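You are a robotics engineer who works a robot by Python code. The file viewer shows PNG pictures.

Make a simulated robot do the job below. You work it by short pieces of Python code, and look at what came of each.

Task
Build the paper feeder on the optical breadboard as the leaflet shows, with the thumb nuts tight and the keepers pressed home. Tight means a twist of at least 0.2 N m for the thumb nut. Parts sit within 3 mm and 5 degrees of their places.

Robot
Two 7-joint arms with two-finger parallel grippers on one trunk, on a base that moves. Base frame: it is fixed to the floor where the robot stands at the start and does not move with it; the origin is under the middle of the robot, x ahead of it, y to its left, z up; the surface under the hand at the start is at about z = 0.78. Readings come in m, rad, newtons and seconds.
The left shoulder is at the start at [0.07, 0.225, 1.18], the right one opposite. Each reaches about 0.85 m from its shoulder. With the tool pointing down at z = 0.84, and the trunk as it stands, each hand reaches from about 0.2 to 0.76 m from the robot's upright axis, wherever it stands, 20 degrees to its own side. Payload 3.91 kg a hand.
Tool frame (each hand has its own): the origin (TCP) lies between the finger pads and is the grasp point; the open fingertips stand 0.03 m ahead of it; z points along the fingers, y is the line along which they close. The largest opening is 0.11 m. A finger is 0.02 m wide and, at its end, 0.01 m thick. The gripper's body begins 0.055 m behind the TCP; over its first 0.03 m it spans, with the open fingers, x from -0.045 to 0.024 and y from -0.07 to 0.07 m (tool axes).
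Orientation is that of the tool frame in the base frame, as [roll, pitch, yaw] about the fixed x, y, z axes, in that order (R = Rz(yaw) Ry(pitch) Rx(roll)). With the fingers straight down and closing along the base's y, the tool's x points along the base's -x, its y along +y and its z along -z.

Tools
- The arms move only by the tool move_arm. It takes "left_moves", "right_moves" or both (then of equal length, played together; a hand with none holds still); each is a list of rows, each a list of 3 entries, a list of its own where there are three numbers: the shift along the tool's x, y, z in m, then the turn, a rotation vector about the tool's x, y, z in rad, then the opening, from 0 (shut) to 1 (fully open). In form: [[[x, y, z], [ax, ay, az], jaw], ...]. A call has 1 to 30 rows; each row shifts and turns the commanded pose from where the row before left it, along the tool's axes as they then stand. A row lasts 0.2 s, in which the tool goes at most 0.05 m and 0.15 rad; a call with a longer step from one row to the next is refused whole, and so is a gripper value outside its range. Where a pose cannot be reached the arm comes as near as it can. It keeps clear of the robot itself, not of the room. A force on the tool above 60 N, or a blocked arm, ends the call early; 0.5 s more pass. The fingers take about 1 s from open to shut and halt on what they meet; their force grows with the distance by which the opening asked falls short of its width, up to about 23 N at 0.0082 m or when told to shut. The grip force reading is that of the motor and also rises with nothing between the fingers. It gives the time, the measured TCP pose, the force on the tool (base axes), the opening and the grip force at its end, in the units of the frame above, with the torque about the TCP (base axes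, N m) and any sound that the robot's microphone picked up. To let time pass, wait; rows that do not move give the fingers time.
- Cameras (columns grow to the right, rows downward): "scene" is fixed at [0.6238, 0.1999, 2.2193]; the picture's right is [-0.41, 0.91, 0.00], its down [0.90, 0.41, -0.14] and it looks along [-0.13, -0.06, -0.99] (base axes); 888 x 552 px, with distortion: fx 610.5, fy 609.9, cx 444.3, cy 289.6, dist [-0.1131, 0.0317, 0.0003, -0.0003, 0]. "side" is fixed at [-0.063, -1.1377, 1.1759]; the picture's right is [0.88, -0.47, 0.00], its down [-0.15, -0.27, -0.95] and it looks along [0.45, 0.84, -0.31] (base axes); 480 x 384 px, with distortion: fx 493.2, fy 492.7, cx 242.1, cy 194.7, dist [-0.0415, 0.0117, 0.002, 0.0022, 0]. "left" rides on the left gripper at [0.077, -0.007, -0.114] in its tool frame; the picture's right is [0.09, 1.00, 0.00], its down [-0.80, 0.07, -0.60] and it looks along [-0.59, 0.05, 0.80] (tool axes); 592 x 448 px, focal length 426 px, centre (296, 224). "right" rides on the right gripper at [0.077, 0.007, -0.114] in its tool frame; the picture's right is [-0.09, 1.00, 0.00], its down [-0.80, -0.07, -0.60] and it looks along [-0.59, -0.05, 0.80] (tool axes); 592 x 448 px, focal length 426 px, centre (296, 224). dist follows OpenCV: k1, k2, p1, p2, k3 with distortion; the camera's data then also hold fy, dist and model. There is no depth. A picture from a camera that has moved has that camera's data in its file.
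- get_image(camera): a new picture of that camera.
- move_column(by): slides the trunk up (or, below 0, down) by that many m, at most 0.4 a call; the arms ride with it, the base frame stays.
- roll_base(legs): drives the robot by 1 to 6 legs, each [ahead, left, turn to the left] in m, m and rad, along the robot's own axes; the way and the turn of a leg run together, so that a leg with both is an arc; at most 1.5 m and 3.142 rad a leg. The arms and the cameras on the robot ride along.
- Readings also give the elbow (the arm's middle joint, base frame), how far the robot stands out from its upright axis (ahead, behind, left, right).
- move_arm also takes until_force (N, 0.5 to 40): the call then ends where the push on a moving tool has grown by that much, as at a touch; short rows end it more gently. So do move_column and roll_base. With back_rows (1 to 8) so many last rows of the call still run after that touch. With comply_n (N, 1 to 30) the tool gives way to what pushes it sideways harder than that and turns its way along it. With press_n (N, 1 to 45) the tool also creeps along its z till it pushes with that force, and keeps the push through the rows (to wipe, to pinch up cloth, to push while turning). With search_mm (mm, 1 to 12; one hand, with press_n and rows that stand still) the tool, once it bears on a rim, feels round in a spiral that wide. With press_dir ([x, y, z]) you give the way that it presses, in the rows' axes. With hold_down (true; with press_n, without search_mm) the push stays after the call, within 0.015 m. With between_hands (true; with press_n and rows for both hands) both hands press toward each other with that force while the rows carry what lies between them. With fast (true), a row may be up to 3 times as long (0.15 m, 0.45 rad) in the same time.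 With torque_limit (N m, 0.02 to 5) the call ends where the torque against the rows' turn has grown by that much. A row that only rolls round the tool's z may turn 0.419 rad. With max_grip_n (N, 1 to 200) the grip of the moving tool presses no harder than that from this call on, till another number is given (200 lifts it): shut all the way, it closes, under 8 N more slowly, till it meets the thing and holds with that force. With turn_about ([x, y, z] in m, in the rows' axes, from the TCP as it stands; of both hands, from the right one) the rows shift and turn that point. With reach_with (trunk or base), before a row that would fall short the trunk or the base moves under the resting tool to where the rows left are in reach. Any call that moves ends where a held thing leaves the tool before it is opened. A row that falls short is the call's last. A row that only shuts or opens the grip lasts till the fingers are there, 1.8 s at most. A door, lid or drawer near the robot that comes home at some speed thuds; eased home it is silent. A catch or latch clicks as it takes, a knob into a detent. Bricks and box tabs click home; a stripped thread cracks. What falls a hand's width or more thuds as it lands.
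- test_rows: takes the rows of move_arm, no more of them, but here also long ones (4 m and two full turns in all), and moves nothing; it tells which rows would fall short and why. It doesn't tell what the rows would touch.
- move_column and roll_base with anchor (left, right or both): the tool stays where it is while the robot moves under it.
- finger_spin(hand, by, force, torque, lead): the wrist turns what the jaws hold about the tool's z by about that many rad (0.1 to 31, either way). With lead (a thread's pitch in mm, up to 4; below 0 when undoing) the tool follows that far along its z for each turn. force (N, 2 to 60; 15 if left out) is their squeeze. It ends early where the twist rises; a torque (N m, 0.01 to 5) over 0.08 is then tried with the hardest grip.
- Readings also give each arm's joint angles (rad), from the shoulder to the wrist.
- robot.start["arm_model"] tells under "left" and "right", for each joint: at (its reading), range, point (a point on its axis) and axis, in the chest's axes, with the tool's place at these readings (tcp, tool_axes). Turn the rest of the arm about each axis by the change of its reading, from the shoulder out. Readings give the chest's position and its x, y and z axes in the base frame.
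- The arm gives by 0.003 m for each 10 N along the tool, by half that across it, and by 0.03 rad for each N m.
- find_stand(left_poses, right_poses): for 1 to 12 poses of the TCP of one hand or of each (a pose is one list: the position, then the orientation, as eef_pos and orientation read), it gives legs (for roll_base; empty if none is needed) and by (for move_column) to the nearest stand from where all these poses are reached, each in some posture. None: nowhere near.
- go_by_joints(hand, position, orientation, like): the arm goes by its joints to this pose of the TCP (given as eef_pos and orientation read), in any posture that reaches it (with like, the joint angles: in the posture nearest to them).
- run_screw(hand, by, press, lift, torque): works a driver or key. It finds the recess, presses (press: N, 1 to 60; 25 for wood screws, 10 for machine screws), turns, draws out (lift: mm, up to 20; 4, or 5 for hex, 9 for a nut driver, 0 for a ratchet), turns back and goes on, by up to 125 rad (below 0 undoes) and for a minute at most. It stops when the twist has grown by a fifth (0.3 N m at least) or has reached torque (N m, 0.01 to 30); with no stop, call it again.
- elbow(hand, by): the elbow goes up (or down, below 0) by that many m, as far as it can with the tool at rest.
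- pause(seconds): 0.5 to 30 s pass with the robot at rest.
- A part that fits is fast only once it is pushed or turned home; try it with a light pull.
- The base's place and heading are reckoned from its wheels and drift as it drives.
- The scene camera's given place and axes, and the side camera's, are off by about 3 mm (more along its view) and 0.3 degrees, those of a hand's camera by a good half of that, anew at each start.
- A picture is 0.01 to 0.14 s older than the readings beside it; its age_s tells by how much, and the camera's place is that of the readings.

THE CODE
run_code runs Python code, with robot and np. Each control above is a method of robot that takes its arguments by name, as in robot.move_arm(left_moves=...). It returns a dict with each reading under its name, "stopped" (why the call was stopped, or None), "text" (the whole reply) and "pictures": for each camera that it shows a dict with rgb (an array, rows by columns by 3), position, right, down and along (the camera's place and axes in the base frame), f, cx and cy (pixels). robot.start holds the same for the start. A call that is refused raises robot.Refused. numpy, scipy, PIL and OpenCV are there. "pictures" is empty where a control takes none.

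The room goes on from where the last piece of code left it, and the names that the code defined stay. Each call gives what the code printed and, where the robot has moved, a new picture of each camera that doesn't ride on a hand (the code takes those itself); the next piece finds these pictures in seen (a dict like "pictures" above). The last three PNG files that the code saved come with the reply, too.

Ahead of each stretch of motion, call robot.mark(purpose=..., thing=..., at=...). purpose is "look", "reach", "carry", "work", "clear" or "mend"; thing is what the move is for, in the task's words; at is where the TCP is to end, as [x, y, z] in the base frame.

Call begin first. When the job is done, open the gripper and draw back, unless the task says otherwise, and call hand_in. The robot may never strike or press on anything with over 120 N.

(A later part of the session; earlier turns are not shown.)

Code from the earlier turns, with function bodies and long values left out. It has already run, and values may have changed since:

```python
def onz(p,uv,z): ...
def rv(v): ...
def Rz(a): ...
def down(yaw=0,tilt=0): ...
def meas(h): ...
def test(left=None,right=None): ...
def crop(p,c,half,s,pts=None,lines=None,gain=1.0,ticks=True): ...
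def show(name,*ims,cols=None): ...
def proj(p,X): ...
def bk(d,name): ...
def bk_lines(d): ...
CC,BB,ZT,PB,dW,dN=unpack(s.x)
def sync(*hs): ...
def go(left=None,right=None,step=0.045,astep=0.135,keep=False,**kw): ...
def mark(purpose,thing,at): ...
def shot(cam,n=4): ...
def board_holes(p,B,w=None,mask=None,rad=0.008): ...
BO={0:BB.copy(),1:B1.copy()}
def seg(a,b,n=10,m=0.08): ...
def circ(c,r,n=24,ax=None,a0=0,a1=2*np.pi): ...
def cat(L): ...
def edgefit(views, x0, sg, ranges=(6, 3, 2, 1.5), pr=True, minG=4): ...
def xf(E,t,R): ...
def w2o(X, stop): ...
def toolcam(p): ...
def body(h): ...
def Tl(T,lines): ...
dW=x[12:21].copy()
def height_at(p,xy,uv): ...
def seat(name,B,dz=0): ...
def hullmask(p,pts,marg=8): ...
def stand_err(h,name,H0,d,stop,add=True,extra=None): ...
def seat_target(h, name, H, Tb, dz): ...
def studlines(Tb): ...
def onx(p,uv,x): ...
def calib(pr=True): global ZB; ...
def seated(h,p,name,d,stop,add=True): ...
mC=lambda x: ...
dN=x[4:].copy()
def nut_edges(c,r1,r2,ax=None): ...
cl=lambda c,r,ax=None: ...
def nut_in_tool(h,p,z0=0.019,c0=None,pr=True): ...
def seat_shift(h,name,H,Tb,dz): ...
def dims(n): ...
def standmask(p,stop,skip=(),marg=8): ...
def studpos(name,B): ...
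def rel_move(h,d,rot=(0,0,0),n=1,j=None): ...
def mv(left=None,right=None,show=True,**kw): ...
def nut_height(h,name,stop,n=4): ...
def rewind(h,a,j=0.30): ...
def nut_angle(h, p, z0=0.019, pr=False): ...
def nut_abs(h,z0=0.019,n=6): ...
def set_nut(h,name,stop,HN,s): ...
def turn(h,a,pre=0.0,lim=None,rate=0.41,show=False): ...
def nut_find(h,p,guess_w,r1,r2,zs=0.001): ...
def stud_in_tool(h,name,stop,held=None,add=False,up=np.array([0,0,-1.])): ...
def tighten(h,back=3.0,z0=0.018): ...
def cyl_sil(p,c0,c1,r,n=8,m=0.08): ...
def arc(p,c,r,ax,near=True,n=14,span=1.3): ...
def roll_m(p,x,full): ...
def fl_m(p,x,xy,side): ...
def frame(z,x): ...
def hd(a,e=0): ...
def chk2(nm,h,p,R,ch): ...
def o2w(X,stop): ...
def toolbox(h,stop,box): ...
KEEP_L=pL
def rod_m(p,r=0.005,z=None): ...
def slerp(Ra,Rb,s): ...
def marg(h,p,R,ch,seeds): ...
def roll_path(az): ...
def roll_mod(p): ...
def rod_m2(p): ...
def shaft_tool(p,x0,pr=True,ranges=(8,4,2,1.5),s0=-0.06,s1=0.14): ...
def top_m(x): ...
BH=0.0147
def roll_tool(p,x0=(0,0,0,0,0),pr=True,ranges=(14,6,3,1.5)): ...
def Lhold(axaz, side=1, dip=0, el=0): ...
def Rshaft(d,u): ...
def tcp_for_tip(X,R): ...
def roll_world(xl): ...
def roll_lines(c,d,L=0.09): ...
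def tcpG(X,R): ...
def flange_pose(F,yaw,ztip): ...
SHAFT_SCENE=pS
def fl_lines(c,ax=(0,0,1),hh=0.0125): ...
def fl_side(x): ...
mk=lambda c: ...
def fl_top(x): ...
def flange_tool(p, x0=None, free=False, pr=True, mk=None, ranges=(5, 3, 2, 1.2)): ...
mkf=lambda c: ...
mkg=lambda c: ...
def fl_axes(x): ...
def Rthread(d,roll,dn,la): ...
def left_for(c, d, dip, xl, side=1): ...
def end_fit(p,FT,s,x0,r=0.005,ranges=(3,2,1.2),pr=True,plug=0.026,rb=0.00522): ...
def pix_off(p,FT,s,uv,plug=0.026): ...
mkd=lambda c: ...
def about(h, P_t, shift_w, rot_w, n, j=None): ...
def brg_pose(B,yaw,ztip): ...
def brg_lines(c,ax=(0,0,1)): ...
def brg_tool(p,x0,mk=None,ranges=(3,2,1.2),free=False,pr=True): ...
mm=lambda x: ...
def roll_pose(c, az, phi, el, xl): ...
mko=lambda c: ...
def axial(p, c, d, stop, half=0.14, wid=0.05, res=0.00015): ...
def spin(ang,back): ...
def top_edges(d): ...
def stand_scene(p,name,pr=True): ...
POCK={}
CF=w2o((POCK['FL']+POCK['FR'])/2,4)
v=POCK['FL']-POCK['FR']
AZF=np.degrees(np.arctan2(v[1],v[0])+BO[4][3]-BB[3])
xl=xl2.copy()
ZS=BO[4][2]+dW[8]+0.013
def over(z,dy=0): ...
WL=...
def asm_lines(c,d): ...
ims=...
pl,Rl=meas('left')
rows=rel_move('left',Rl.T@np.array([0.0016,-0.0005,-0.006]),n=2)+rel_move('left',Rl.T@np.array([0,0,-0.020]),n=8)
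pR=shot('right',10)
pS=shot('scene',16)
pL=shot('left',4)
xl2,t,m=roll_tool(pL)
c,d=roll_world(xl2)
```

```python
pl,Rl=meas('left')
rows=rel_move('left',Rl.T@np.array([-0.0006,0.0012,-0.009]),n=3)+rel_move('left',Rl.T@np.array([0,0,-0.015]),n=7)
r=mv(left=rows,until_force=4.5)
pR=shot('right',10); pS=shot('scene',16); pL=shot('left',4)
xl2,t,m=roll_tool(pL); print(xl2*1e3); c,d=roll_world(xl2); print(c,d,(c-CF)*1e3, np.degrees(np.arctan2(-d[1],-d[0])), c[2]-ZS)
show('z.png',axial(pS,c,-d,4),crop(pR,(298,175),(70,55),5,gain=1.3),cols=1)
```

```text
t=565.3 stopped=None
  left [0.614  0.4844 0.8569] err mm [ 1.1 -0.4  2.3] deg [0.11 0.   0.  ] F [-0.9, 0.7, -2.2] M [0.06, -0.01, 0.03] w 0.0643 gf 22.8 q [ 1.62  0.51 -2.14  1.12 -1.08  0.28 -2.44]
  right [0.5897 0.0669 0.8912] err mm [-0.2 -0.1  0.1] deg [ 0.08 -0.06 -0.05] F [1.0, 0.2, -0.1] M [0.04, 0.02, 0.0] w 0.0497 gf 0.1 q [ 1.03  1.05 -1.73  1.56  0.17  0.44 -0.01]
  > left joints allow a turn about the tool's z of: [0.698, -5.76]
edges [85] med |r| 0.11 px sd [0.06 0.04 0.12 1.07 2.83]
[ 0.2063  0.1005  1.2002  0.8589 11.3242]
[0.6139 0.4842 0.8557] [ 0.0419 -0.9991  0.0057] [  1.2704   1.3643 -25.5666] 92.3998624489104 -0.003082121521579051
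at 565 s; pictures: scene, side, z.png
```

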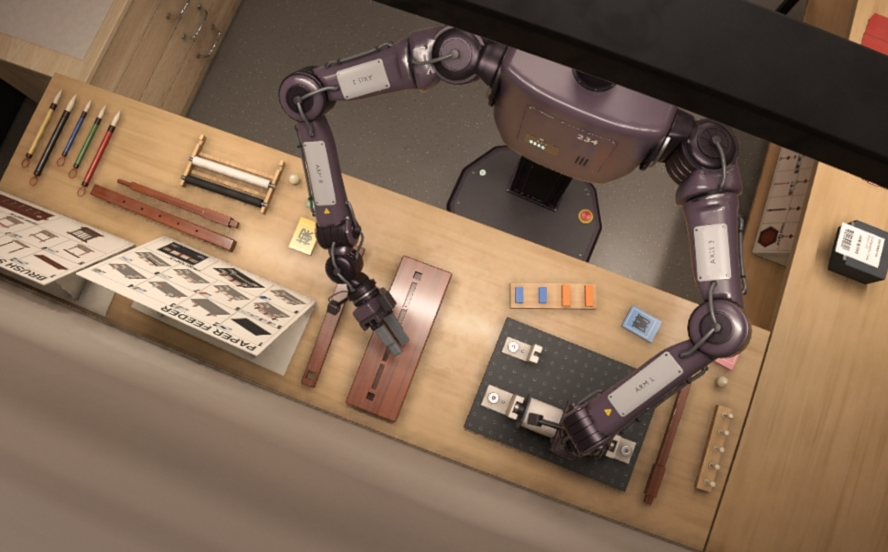

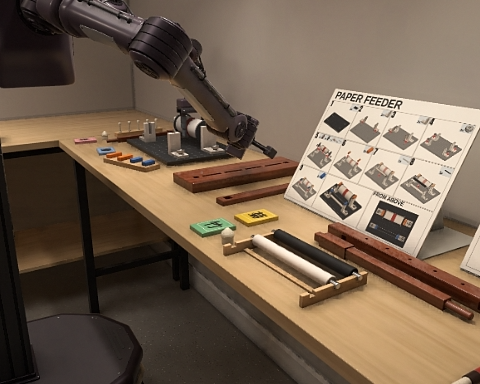

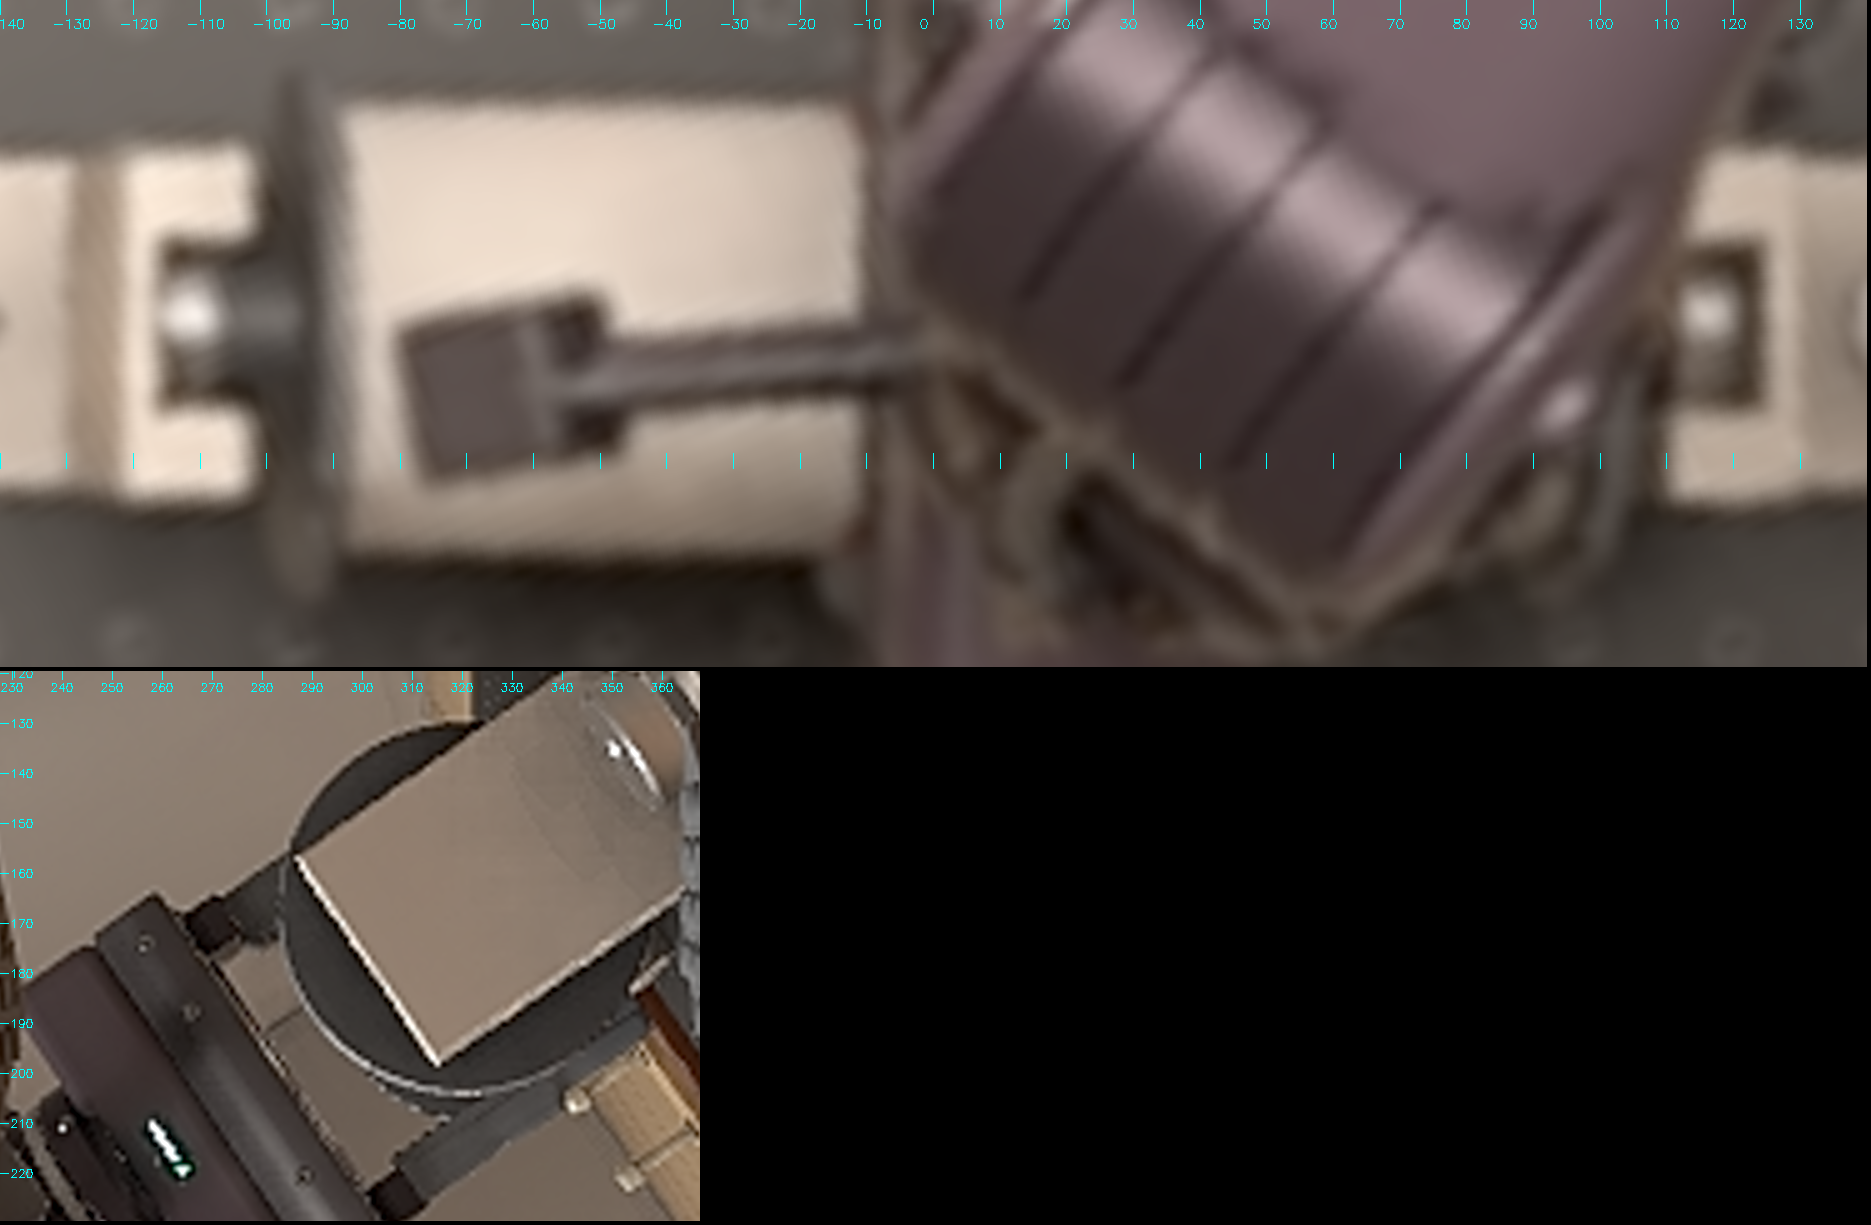

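```python
def box_edges(P,L,W,zt,zb,cam):
    R=Rz(P[2]);cs=[np.array([P[0],P[1],0])+R@[sx*L/2,sy*W/2,0] for sx,sy in((1,1),(-1,1),(-1,-1),(1,-1))];E_=[]
    vis=[]
    for i in range(4):
        a,b_=cs[i],cs[(i+1)%4];n=np.cross(b_-a,[0,0,1.]);v=n@(cam-a)>0;vis.append(v)
        k=14 if i%2==0 else 6
        E_.append(seg(a+[0,0,zt],b_+[0,0,zt],k,0.12))
    return E_,cs,vis
KP0={'o1':(0.31,0.435),'o2':(0.33,0.385),'b1':(0.35,0.335),'b2':(0.375,0.28)}
for nm,uv in (('o1',(589,296.3)),('o2',(566.3,295.8)),('b1',(542.7,295.4)),('b2',(519.3,295))):
    KP0[nm]=onz(pS,uv,0.803); print(nm,KP0[nm])
ims=[]
def kp_model(cam,vis,stop=None):
    def m(x):
        E_,cs,_=box_edges(x[:3],x[3],x[4],x[5],x[6],cam)
        for i in range(4):
            if vis is not None and vis[i]: E_.append(seg(cs[i]+[0,0,x[6]],cs[(i+1)%4]+[0,0,x[6]],12 if i%2==0 else 5,0.12))
        X,Xt=cat(E_)
        return (X,Xt) if stop is None else (w2o(X,stop),w2o(Xt,stop))
    return m
KP={}
for nm in KP0:
    L=0.0494 if nm[0]=='o' else 0.0374
    x0=[KP0[nm][0],KP0[nm][1],np.radians(24),L,0.0175,0.803,0.793]
    x=edgefit([(pS,kp_model(pS['position'],None),None)],x0,[0.003,0.003,0.1,0.002,0.001,0.0001,0.0001],ranges=(2,1.5,1.2)); KP[nm]=x; print(nm,np.round(x*1e3,1),np.degrees(x[2]))
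pts=np.vstack([kp_model(pS['position'],None)(KP[n])[0] for n in KP])
show('z.png',crop(pS,(553,296),(50,20),16,pts=list(pts)),crop(KEEP_L,(500,115),(90,110),4,pts=list(w2o(pts,3))),cols=1)
```

```text
o1 [0.308  0.4327 0.803 ]
o2 [0.3292 0.3831 0.803 ]
b1 [0.3514 0.3318 0.803 ]
b2 [0.3733 0.2812 0.803 ]
edges [40] med |r| 0.01 px sd [ 0.21  0.15 11.35  0.42  0.27  0.1   0.1 ]
o1 [305.  431.6 396.2  49.6  16.7 803.  793. ] 22.70310012670194
edges [40] med |r| 0.01 px sd [ 0.21  0.15 11.84  0.43  0.27  0.1   0.1 ]
o2 [326.6 381.3 396.9  47.8  16.6 803.  793. ] 22.73808960275287
edges [40] med |r| 0.03 px sd [ 0.2   0.15 13.52  0.42  0.27  0.1   0.1 ]
b1 [351.1 330.  411.7  40.2  20.8 803.  793. ] 23.587857508325566
edges [40] med |r| 0.02 px sd [ 0.2   0.15 13.52  0.42  0.27  0.1   0.1 ]
b2 [373.8 279.4 412.2  40.2  19.2 803.  793. ] 23.61720282704547
at 565 s; pictures: z.png
```

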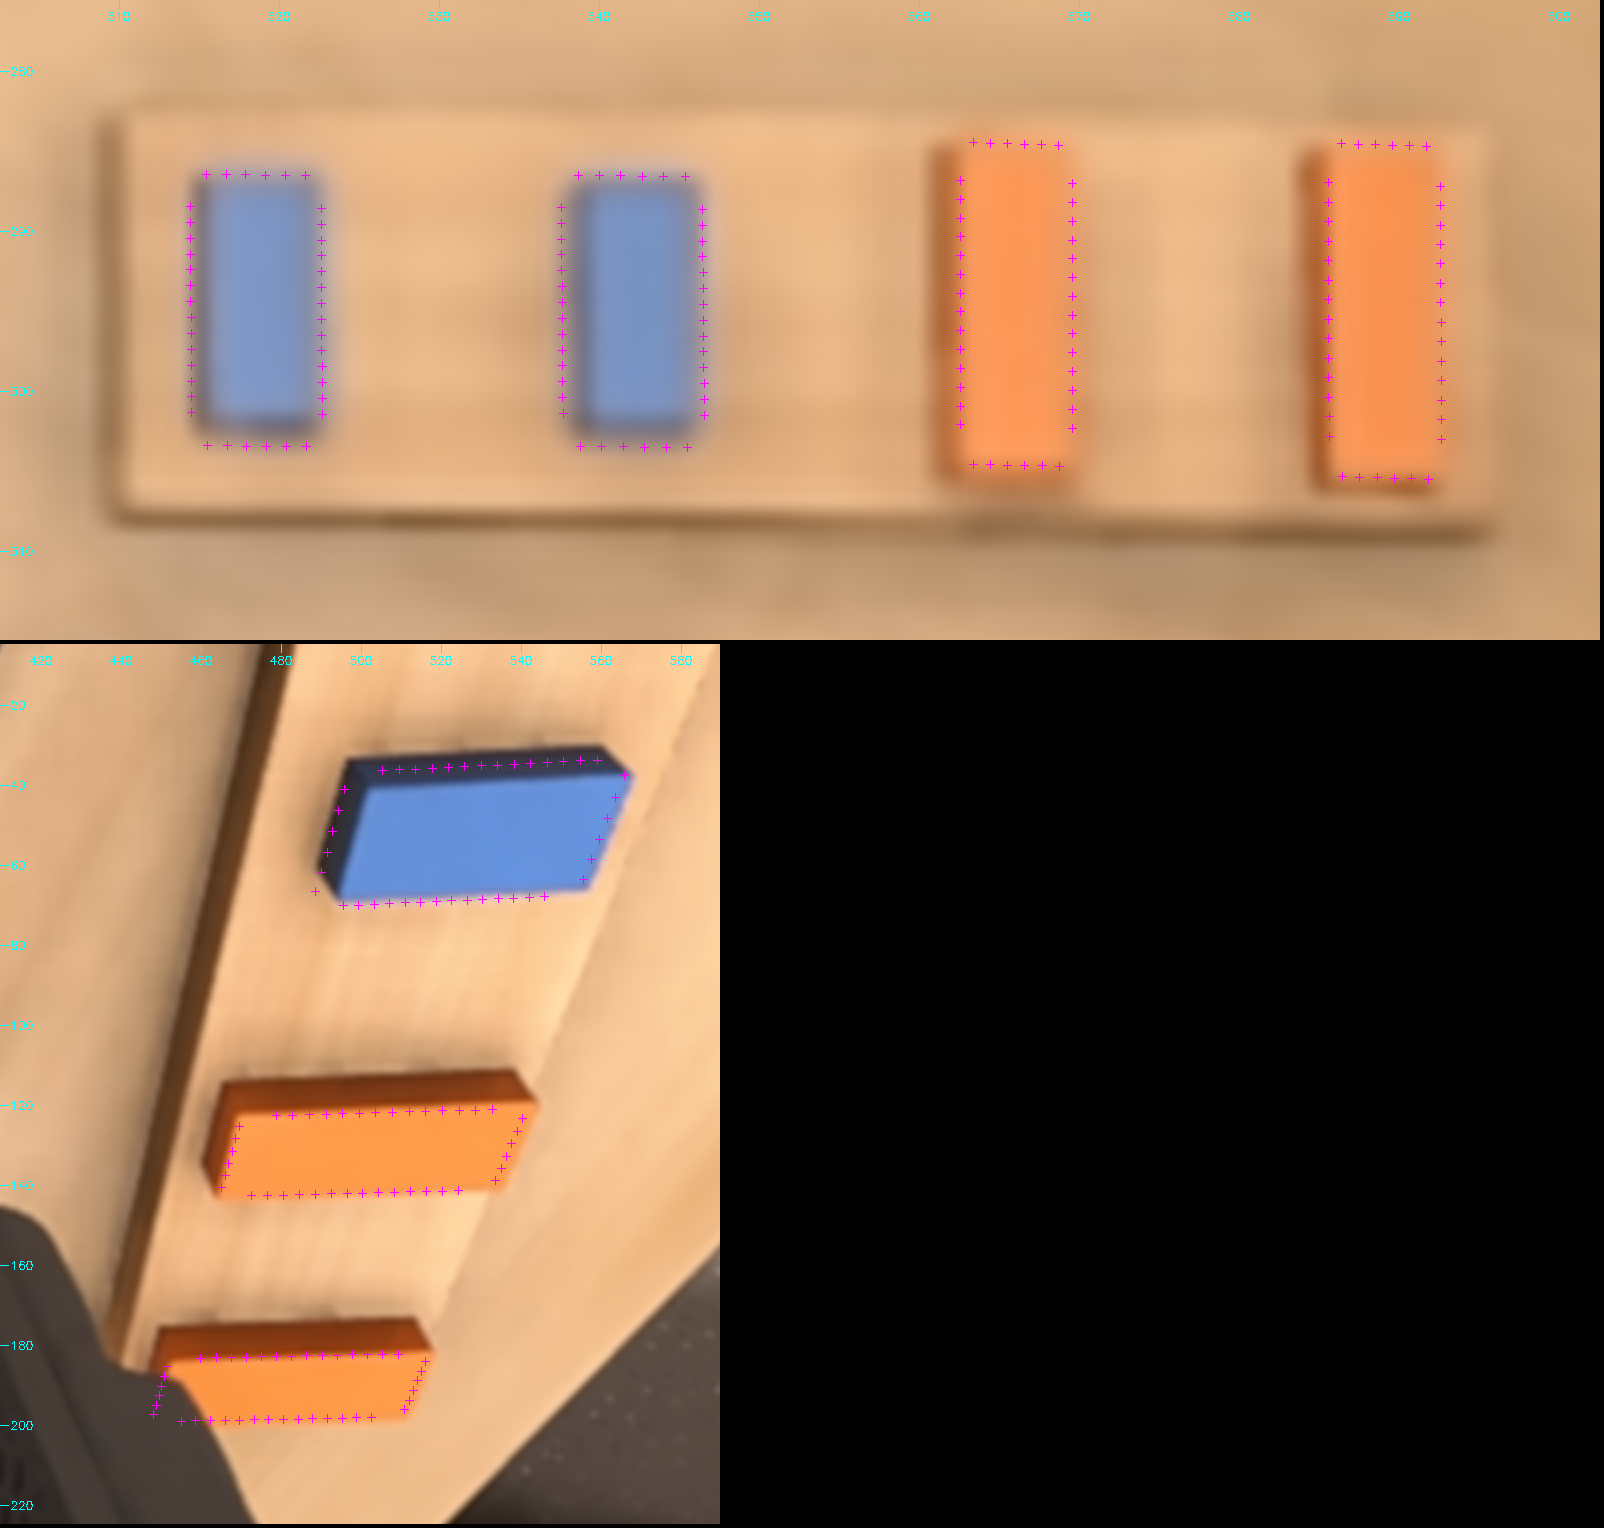

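```python
sync(); pl,Rl=meas('left')
mark('clear','paper roll',pl+[0,0,0.09])
p1=pl+[-0.0006,0,-0.0008]
r=go(left=[(p1,Rl,0.0),(p1,Rl,0.7),(p1,Rl,0.76),(p1,Rl,0.78),(p1+[0,0,0.02],Rl,0.8,0.02),(p1+[0,0,0.09],Rl,0.8)])
pL=shot('left',8); SEAT_L=pL
KO=w2o(np.r_[KP['o2'][:2],0.803],4); YK=23.1-270
RK=down(YK); pk=KO+[0,0,0.03-0.008]
sync()
WL=[(np.array([0.47,0.43,0.945]),slerp(Rl,RK,0.5),0.7),(pk+[0,0,0.04],RK,0.62)]
rr=test(left=WL+[(pk,RK,0.6)])
pS=shot('scene',16)
show('z.png',crop(pL,(296,140),(296,140),2.5,gain=1.2))
```

```text
t=568.6 stopped=None
  left [0.6124 0.483  0.9448] err mm [-1.  -1.4 -1.3] deg [ 0.07 -0.41  0.01] F [-0.5, -0.2, 0.5] M [0.0, 0.02, -0.01] w 0.0876 gf 0.1 q [ 1.8   0.56 -2.1   1.24 -1.23  0.32 -2.44]
  right [0.5899 0.0685 0.8914] err mm [0.2 1.6 0.2] deg [0. 0. 0.] F [-0.4, -0.5, 0.5] M [0.02, 0.02, -0.02] w 0.0497 gf 0.1 q [ 1.03  1.05 -1.73  1.56  0.17  0.44 -0.01]
  > left joints allow a turn about the tool's z of: [0.698, -5.585]
every row is in reach
at 569 s; pictures: scene, side, z.png
```

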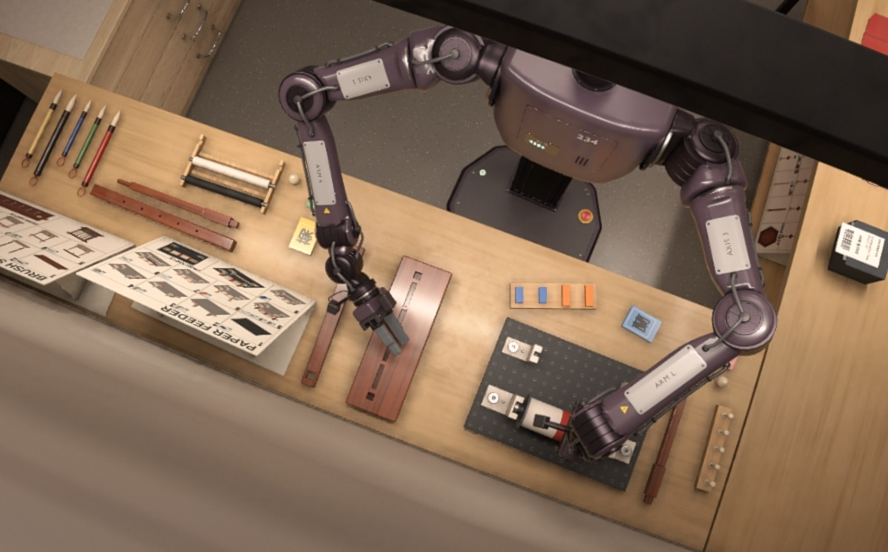

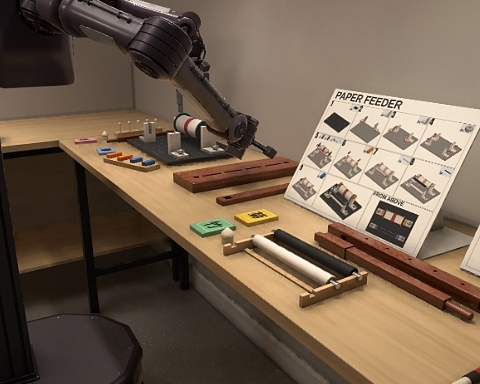

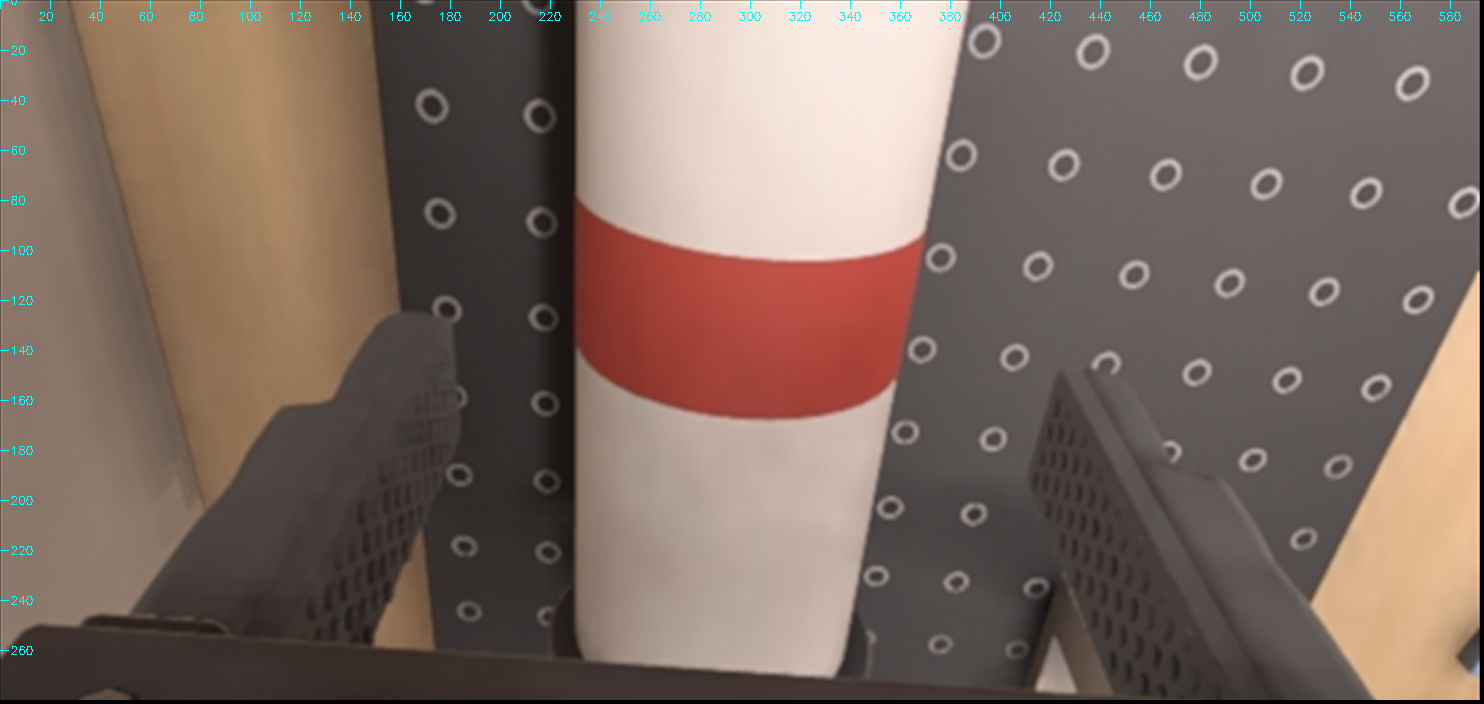

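```python
def rollmask(p,stop):
    c_=w2o(np.r_[(POCK['FL']+POCK['FR'])[:2]/2,0.857],stop);d_=hd(92.36)
    return hullmask(p,np.vstack([circ(c_+d_*s*0.096,0.04,20,d_)[0] for s in(1,-1)]),8)
m1=standmask(pL,4); m2_=rollmask(pL,4)
fing=lambda c_: not((c_[0]<195 and c_[1]>115) or (c_[0]>402 and c_[1]>138))
H,b=board_holes(pL,BO[4],mask=lambda c_:m1(c_) and m2_(c_) and fing(c_),rad=0.011); print(len(H),b,BO[4])
```

```text
holes 19 free z [0.5631 0.4827 0.797  0.0408] rms 0.13 | fixed z [0.5636 0.4825 0.7981 0.0412] rms 0.55
19 [0.5631 0.4827 0.797  0.0408] [0.5623 0.4811 0.7981 0.0408]
at 569 s; pictures: none, as the robot has not moved
```

```python
BO[4]=np.r_[b[:2],BO[4][2],b[3]]
def rollB(x):
    Rb=Rz(b[3]); c_=b[:3]+Rb@x[:3]; d_=Rb@np.array([x[3],1,0.]); 
    L=cyl_sil(pL,c_-d_*0.035,c_+d_*0.07,0.033,n=30)
    for s in(1,-1):
        th=np.linspace(-1.2,1.2,20)[:,None];f=lambda t_:c_+d_*s*BH+0.033*(np.cos(t_)*np.array([0,0,1.])+np.sin(t_)*Rb[:,0]);L.append((f(th),f(th+0.02)))
    return cat(L)
xrb=edgefit([(pL,rollB,body('left'))],[0.05,0,0.058,0],[0.003,0.003,0.003,0.01],ranges=(5,3,1.5)); print('roll in board frame',np.round(xrb*1e3,2))
KO=w2o(np.r_[KP['o2'][:2],0.803],4); pk=KO+[0,0,0.03-0.008]
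mark('reach','orange keeper',pk)
r=go(left=[(np.array([0.47,0.43,0.945]),slerp(Rl,RK,0.5),0.7),(pk+[0,0,0.04],RK,0.64)])
pL=shot('left',8); KEEP_L2=pL
pts=np.vstack([kp_model(pL['position'],None,4)(KP[n])[0] for n in KP])
show('z.png',crop(pL,(296,140),(200,140),4,pts=list(pts)))
```

```text
edges [99] med |r| 0.10 px sd [0.04 0.08 0.16 1.11]
roll in board frame [51.02 -0.82 59.52  2.61]
t=571.8 stopped=None
  left [0.3294 0.3873 0.8617] err mm [-0.6  2.7 -3.2] deg [-0.13  0.17  0.21] F [0.1, -0.2, -0.1] M [-0.01, 0.02, -0.01] w 0.0702 gf 0.0 q [ 1.61  0.79 -2.08  2.27 -1.17 -0.29 -1.34]
  right [0.5898 0.0684 0.8915] err mm [-0.1 -0.1  0.1] deg [0. 0. 0.] F [-0.4, 0.5, 0.1] M [-0.02, 0.02, -0.01] w 0.0497 gf 0.0 q [ 1.03  1.04 -1.73  1.56  0.17  0.45 -0.01]
  > left joints allow a turn about the tool's z of: [1.745, -4.363]
at 572 s; pictures: scene, side, z.png
```

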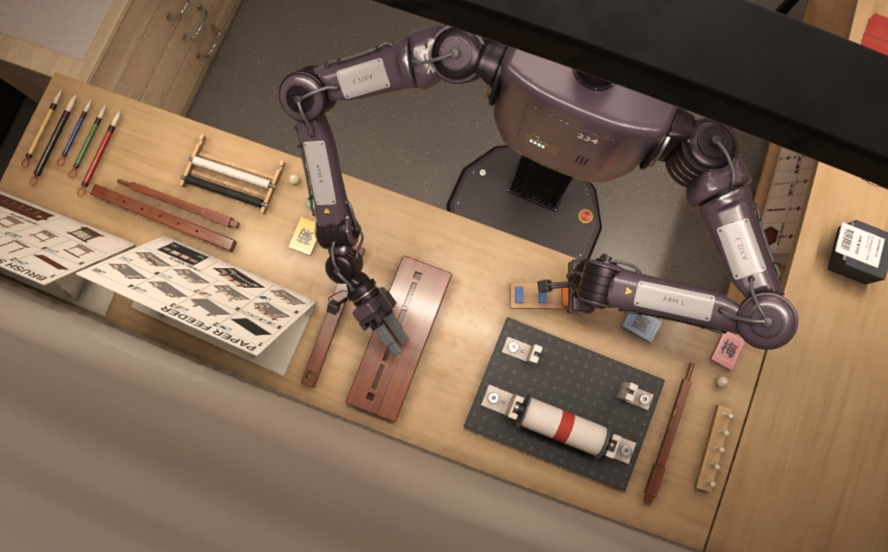

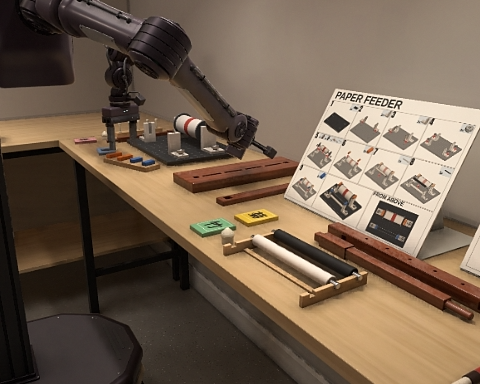

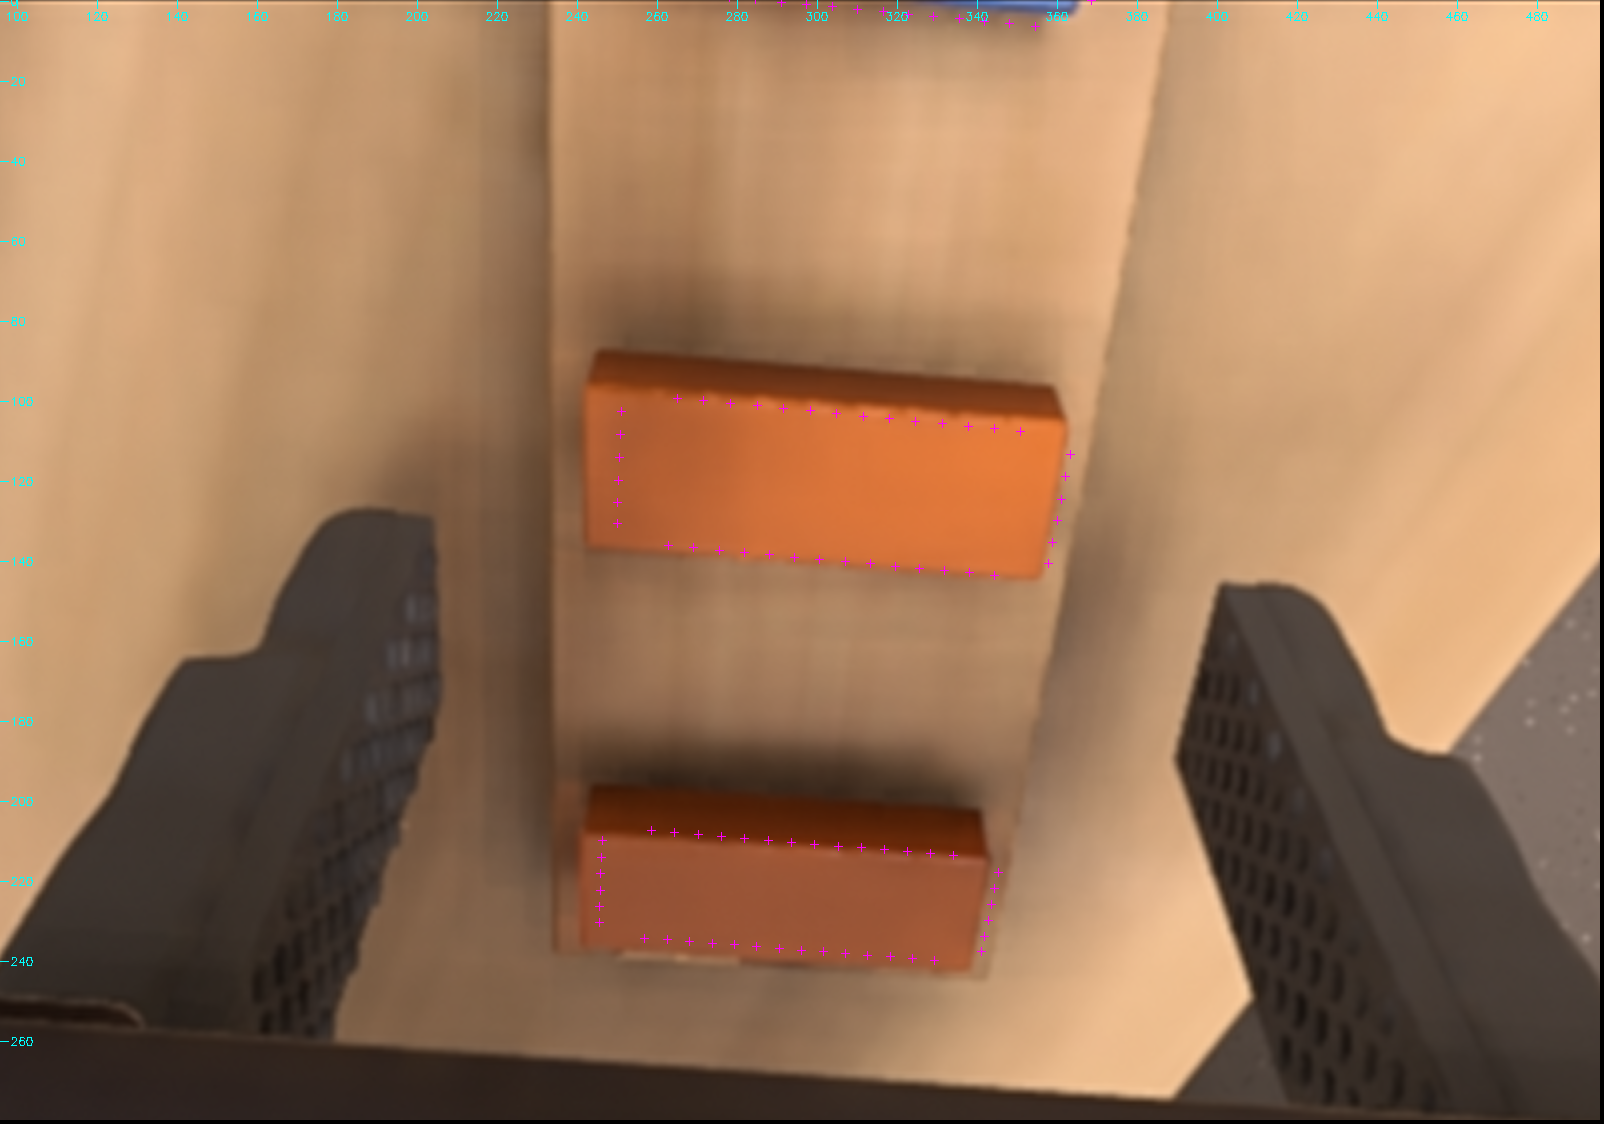

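```python
def kp_fit(p,x0,L,sg=(0.003,0.003,0.05,0.00001,0.001,0.003,0.003),ranges=(6,3,2,1.2),mask=None):
    _,_,vis=box_edges(x0[:3],L,x0[4],x0[5],x0[6],p['position'])
    m=kp_model(p['position'],vis); x0=np.array(x0);x0[3]=L
    x=edgefit([(p,m,mask or body(p['cam']))],x0,sg,ranges=ranges); return x,m
xk={}
for nm in('o2','o1'):
    P_=w2o(np.r_[KP[nm][:2],0.803],4)+[0.0015,0,0]
    x,m=kp_fit(pL,[P_[0],P_[1],np.radians(23.2),0.0494,0.0175,0.804,0.795],0.0494); xk[nm]=x; print(nm,np.round(x*1e3,2),np.degrees(x[2]))
pS=shot('scene',16); SEAT_S=pS
cS=np.r_[w2o((POCK['FL']+POCK['FR'])/2,4)[:2],0.857]
show('z.png',crop(pL,(296,160),(100,100),4,pts=list(np.vstack([m(xk[n])[0] for n in xk]))),axial(pS,cS,hd(92.36),4),cols=1)
```

```text
edges [51] med |r| 0.18 px sd [0.11 0.15 2.61 0.01 0.09 0.39 0.47]
o2 [332.76 383.44 412.58  49.4   17.64 807.26 796.3 ] 23.63907988768421
edges [52] med |r| 0.19 px sd [0.12 0.27 4.1  0.01 0.12 0.39 0.45]
o1 [311.61 432.69 413.33  49.4   17.61 808.99 798.17] 23.682331095287456
at 572 s; pictures: z.png
```

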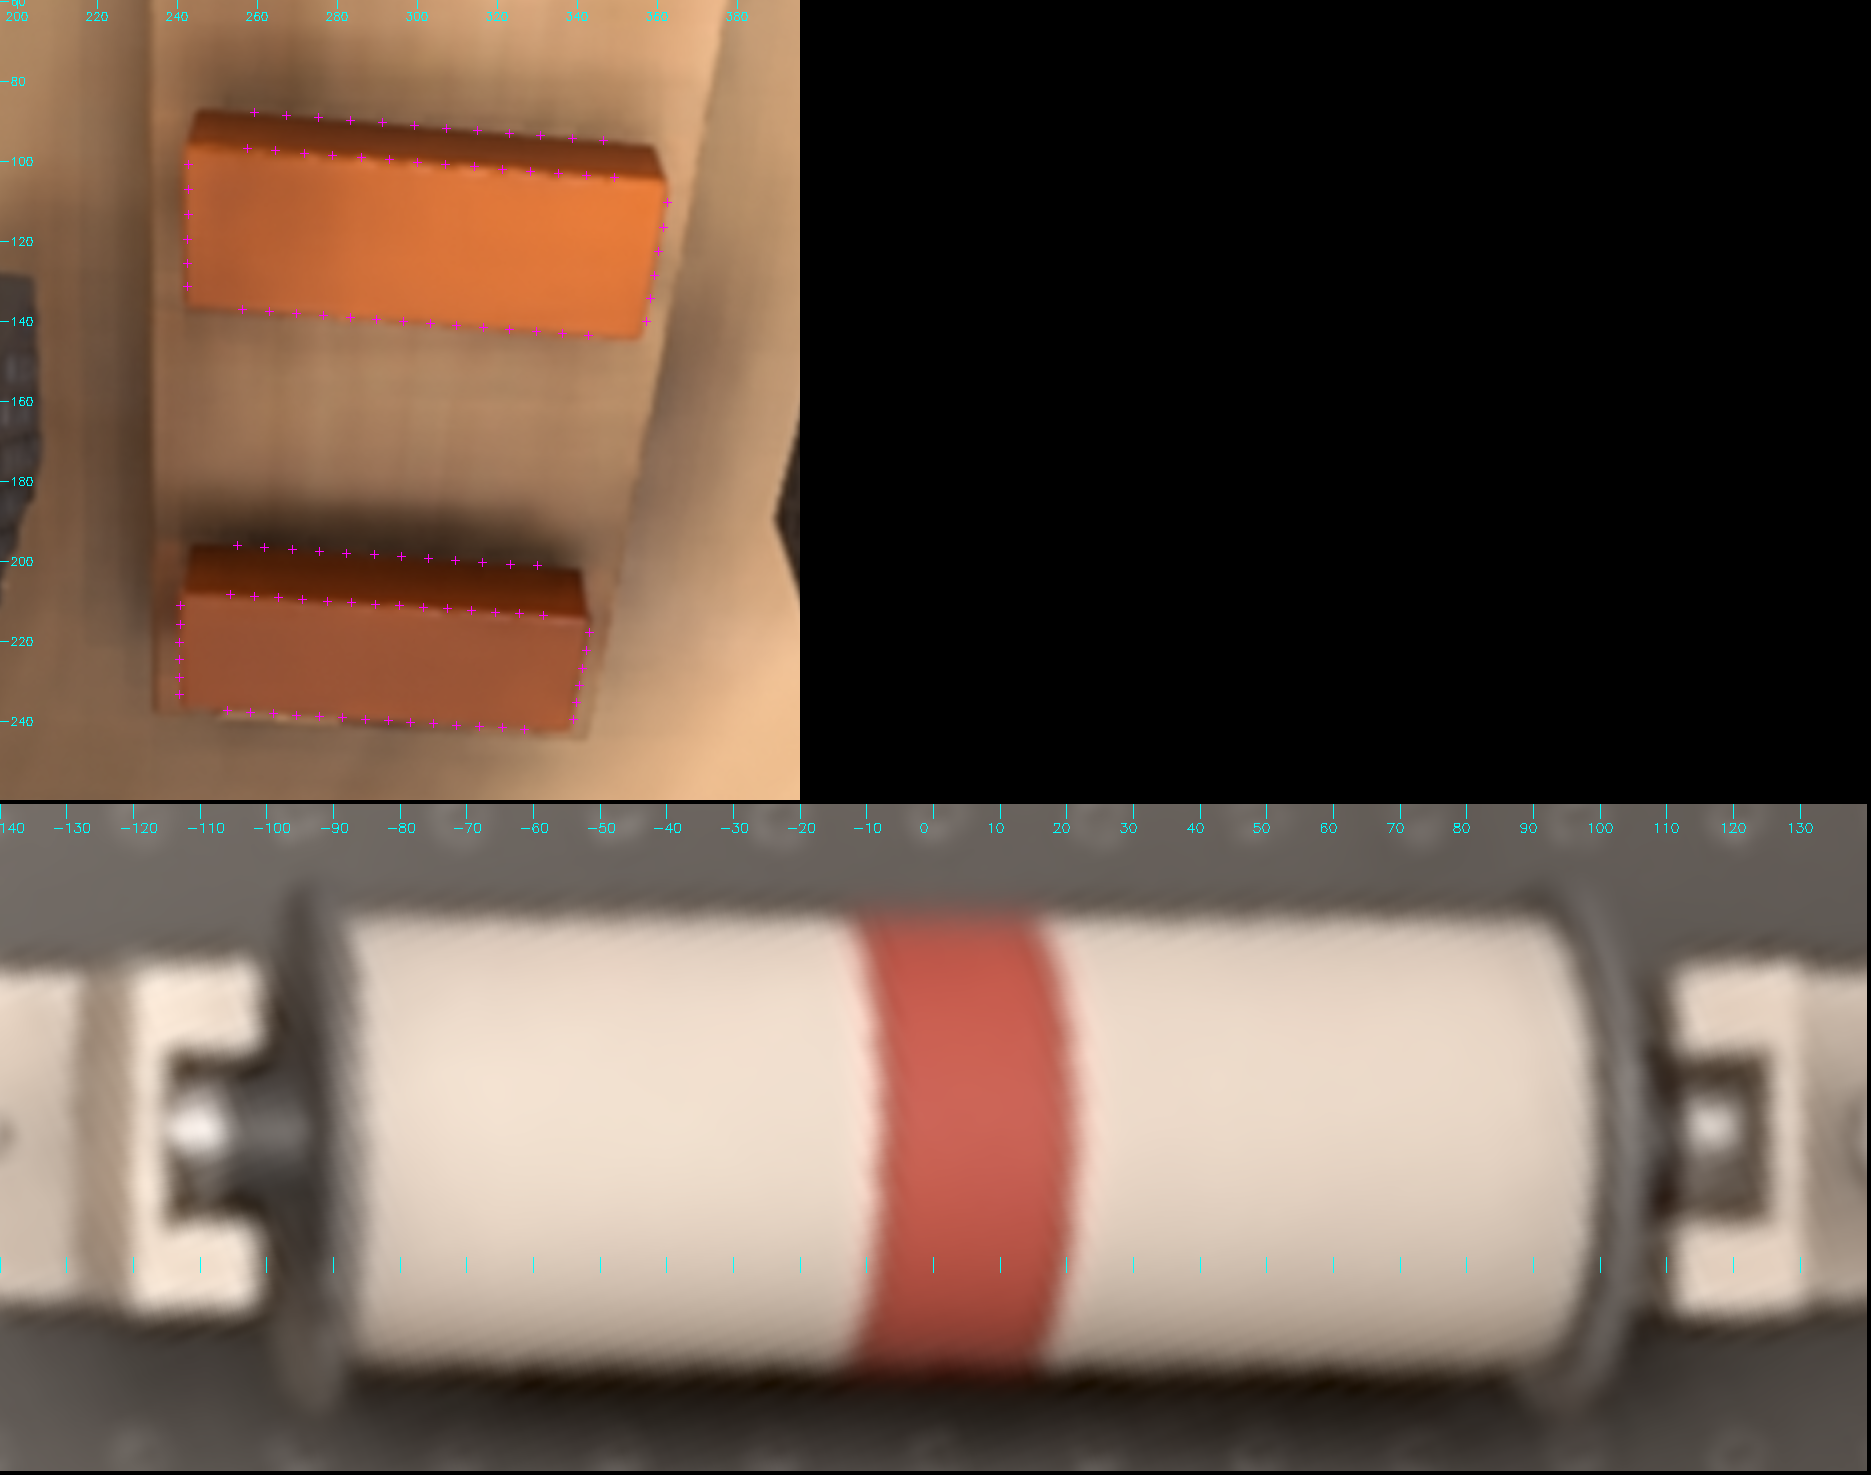

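```python
def kp_tool(p,x0,L,ranges=(6,3,2,1.2),H=0.011,W=0.0177,tilt=0.003,pr=True,mask=None,bottom=True):
    # x: top centre in tool (3), rotvec (3); keeper's long axis along tool y
    t=toolcam(p['raw'])
    cs=np.array([[W/2,L/2,0],[W/2,-L/2,0],[-W/2,-L/2,0],[-W/2,L/2,0]])
    E_=[seg(cs[0],cs[1],20,0.08),seg(cs[2],cs[3],20,0.08),seg(cs[1],cs[2],8,0.12),seg(cs[3],cs[0],8,0.12)]
    if bottom: E_+=[seg(cs[0]+[0,0,H],cs[1]+[0,0,H],20,0.08)]
    Ed=cat(E_); m=lambda x: xf(Ed,x[:3],rv(x[3:6]))
    x=edgefit([(t,m,mask or body(p['cam']))],x0,[0.003,0.003,0.003,tilt,tilt,0.03],ranges=ranges,pr=pr); return x,t,m
sync(); pl,Rl=meas('left')
x=xk['o2']; RK=down(np.degrees(x[2])-270)
tg=np.array([x[0],x[1],x[5]-0.001+0.021+0.003])
r=go(left=[(tg+[0,0,0.012],RK,0.62,0.014),(tg,RK,0.6,0.006)])
pL=shot('left',8)
xt,t2,m2=kp_tool(pL,[0,0,0.024,0,0,0],0.0494,ranges=(8,4,2,1.2)); print(np.round(xt[:3]*1e3,2),np.degrees(xt[3:]))
show('z.png',crop(t2,(296,160),(130,90),5,pts=list(m2(xt)[0])))
```

```text
t=573.2 stopped=None
  left [0.3316 0.3816 0.832 ] err mm [-1.2 -1.8  1.7] deg [ 0.1   0.07 -0.39] F [-0.6, 0.6, 0.4] M [-0.02, -0.02, 0.01] w 0.0664 gf 0.1 q [ 1.53  0.74 -2.11  2.19 -1.11 -0.34 -1.37]
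  right [0.5898 0.0684 0.8915] err mm [0. 0. 0.] deg [ 0.04  0.05 -0.  ] F [-0.1, 0.6, 0.1] M [0.0, -0.01, 0.03] w 0.0497 gf 0.1 q [ 1.03  1.04 -1.73  1.56  0.17  0.45 -0.01]
  > left joints allow a turn about the tool's z of: [1.745, -4.363]
edges [72] med |r| 0.21 px sd [0.12 0.06 0.24 3.15 3.65 2.7 ]
[-2.12  0.6  27.36] [-0.0357 -0.0969 -0.6117]
at 573 s; pictures: scene, side, z.png
```

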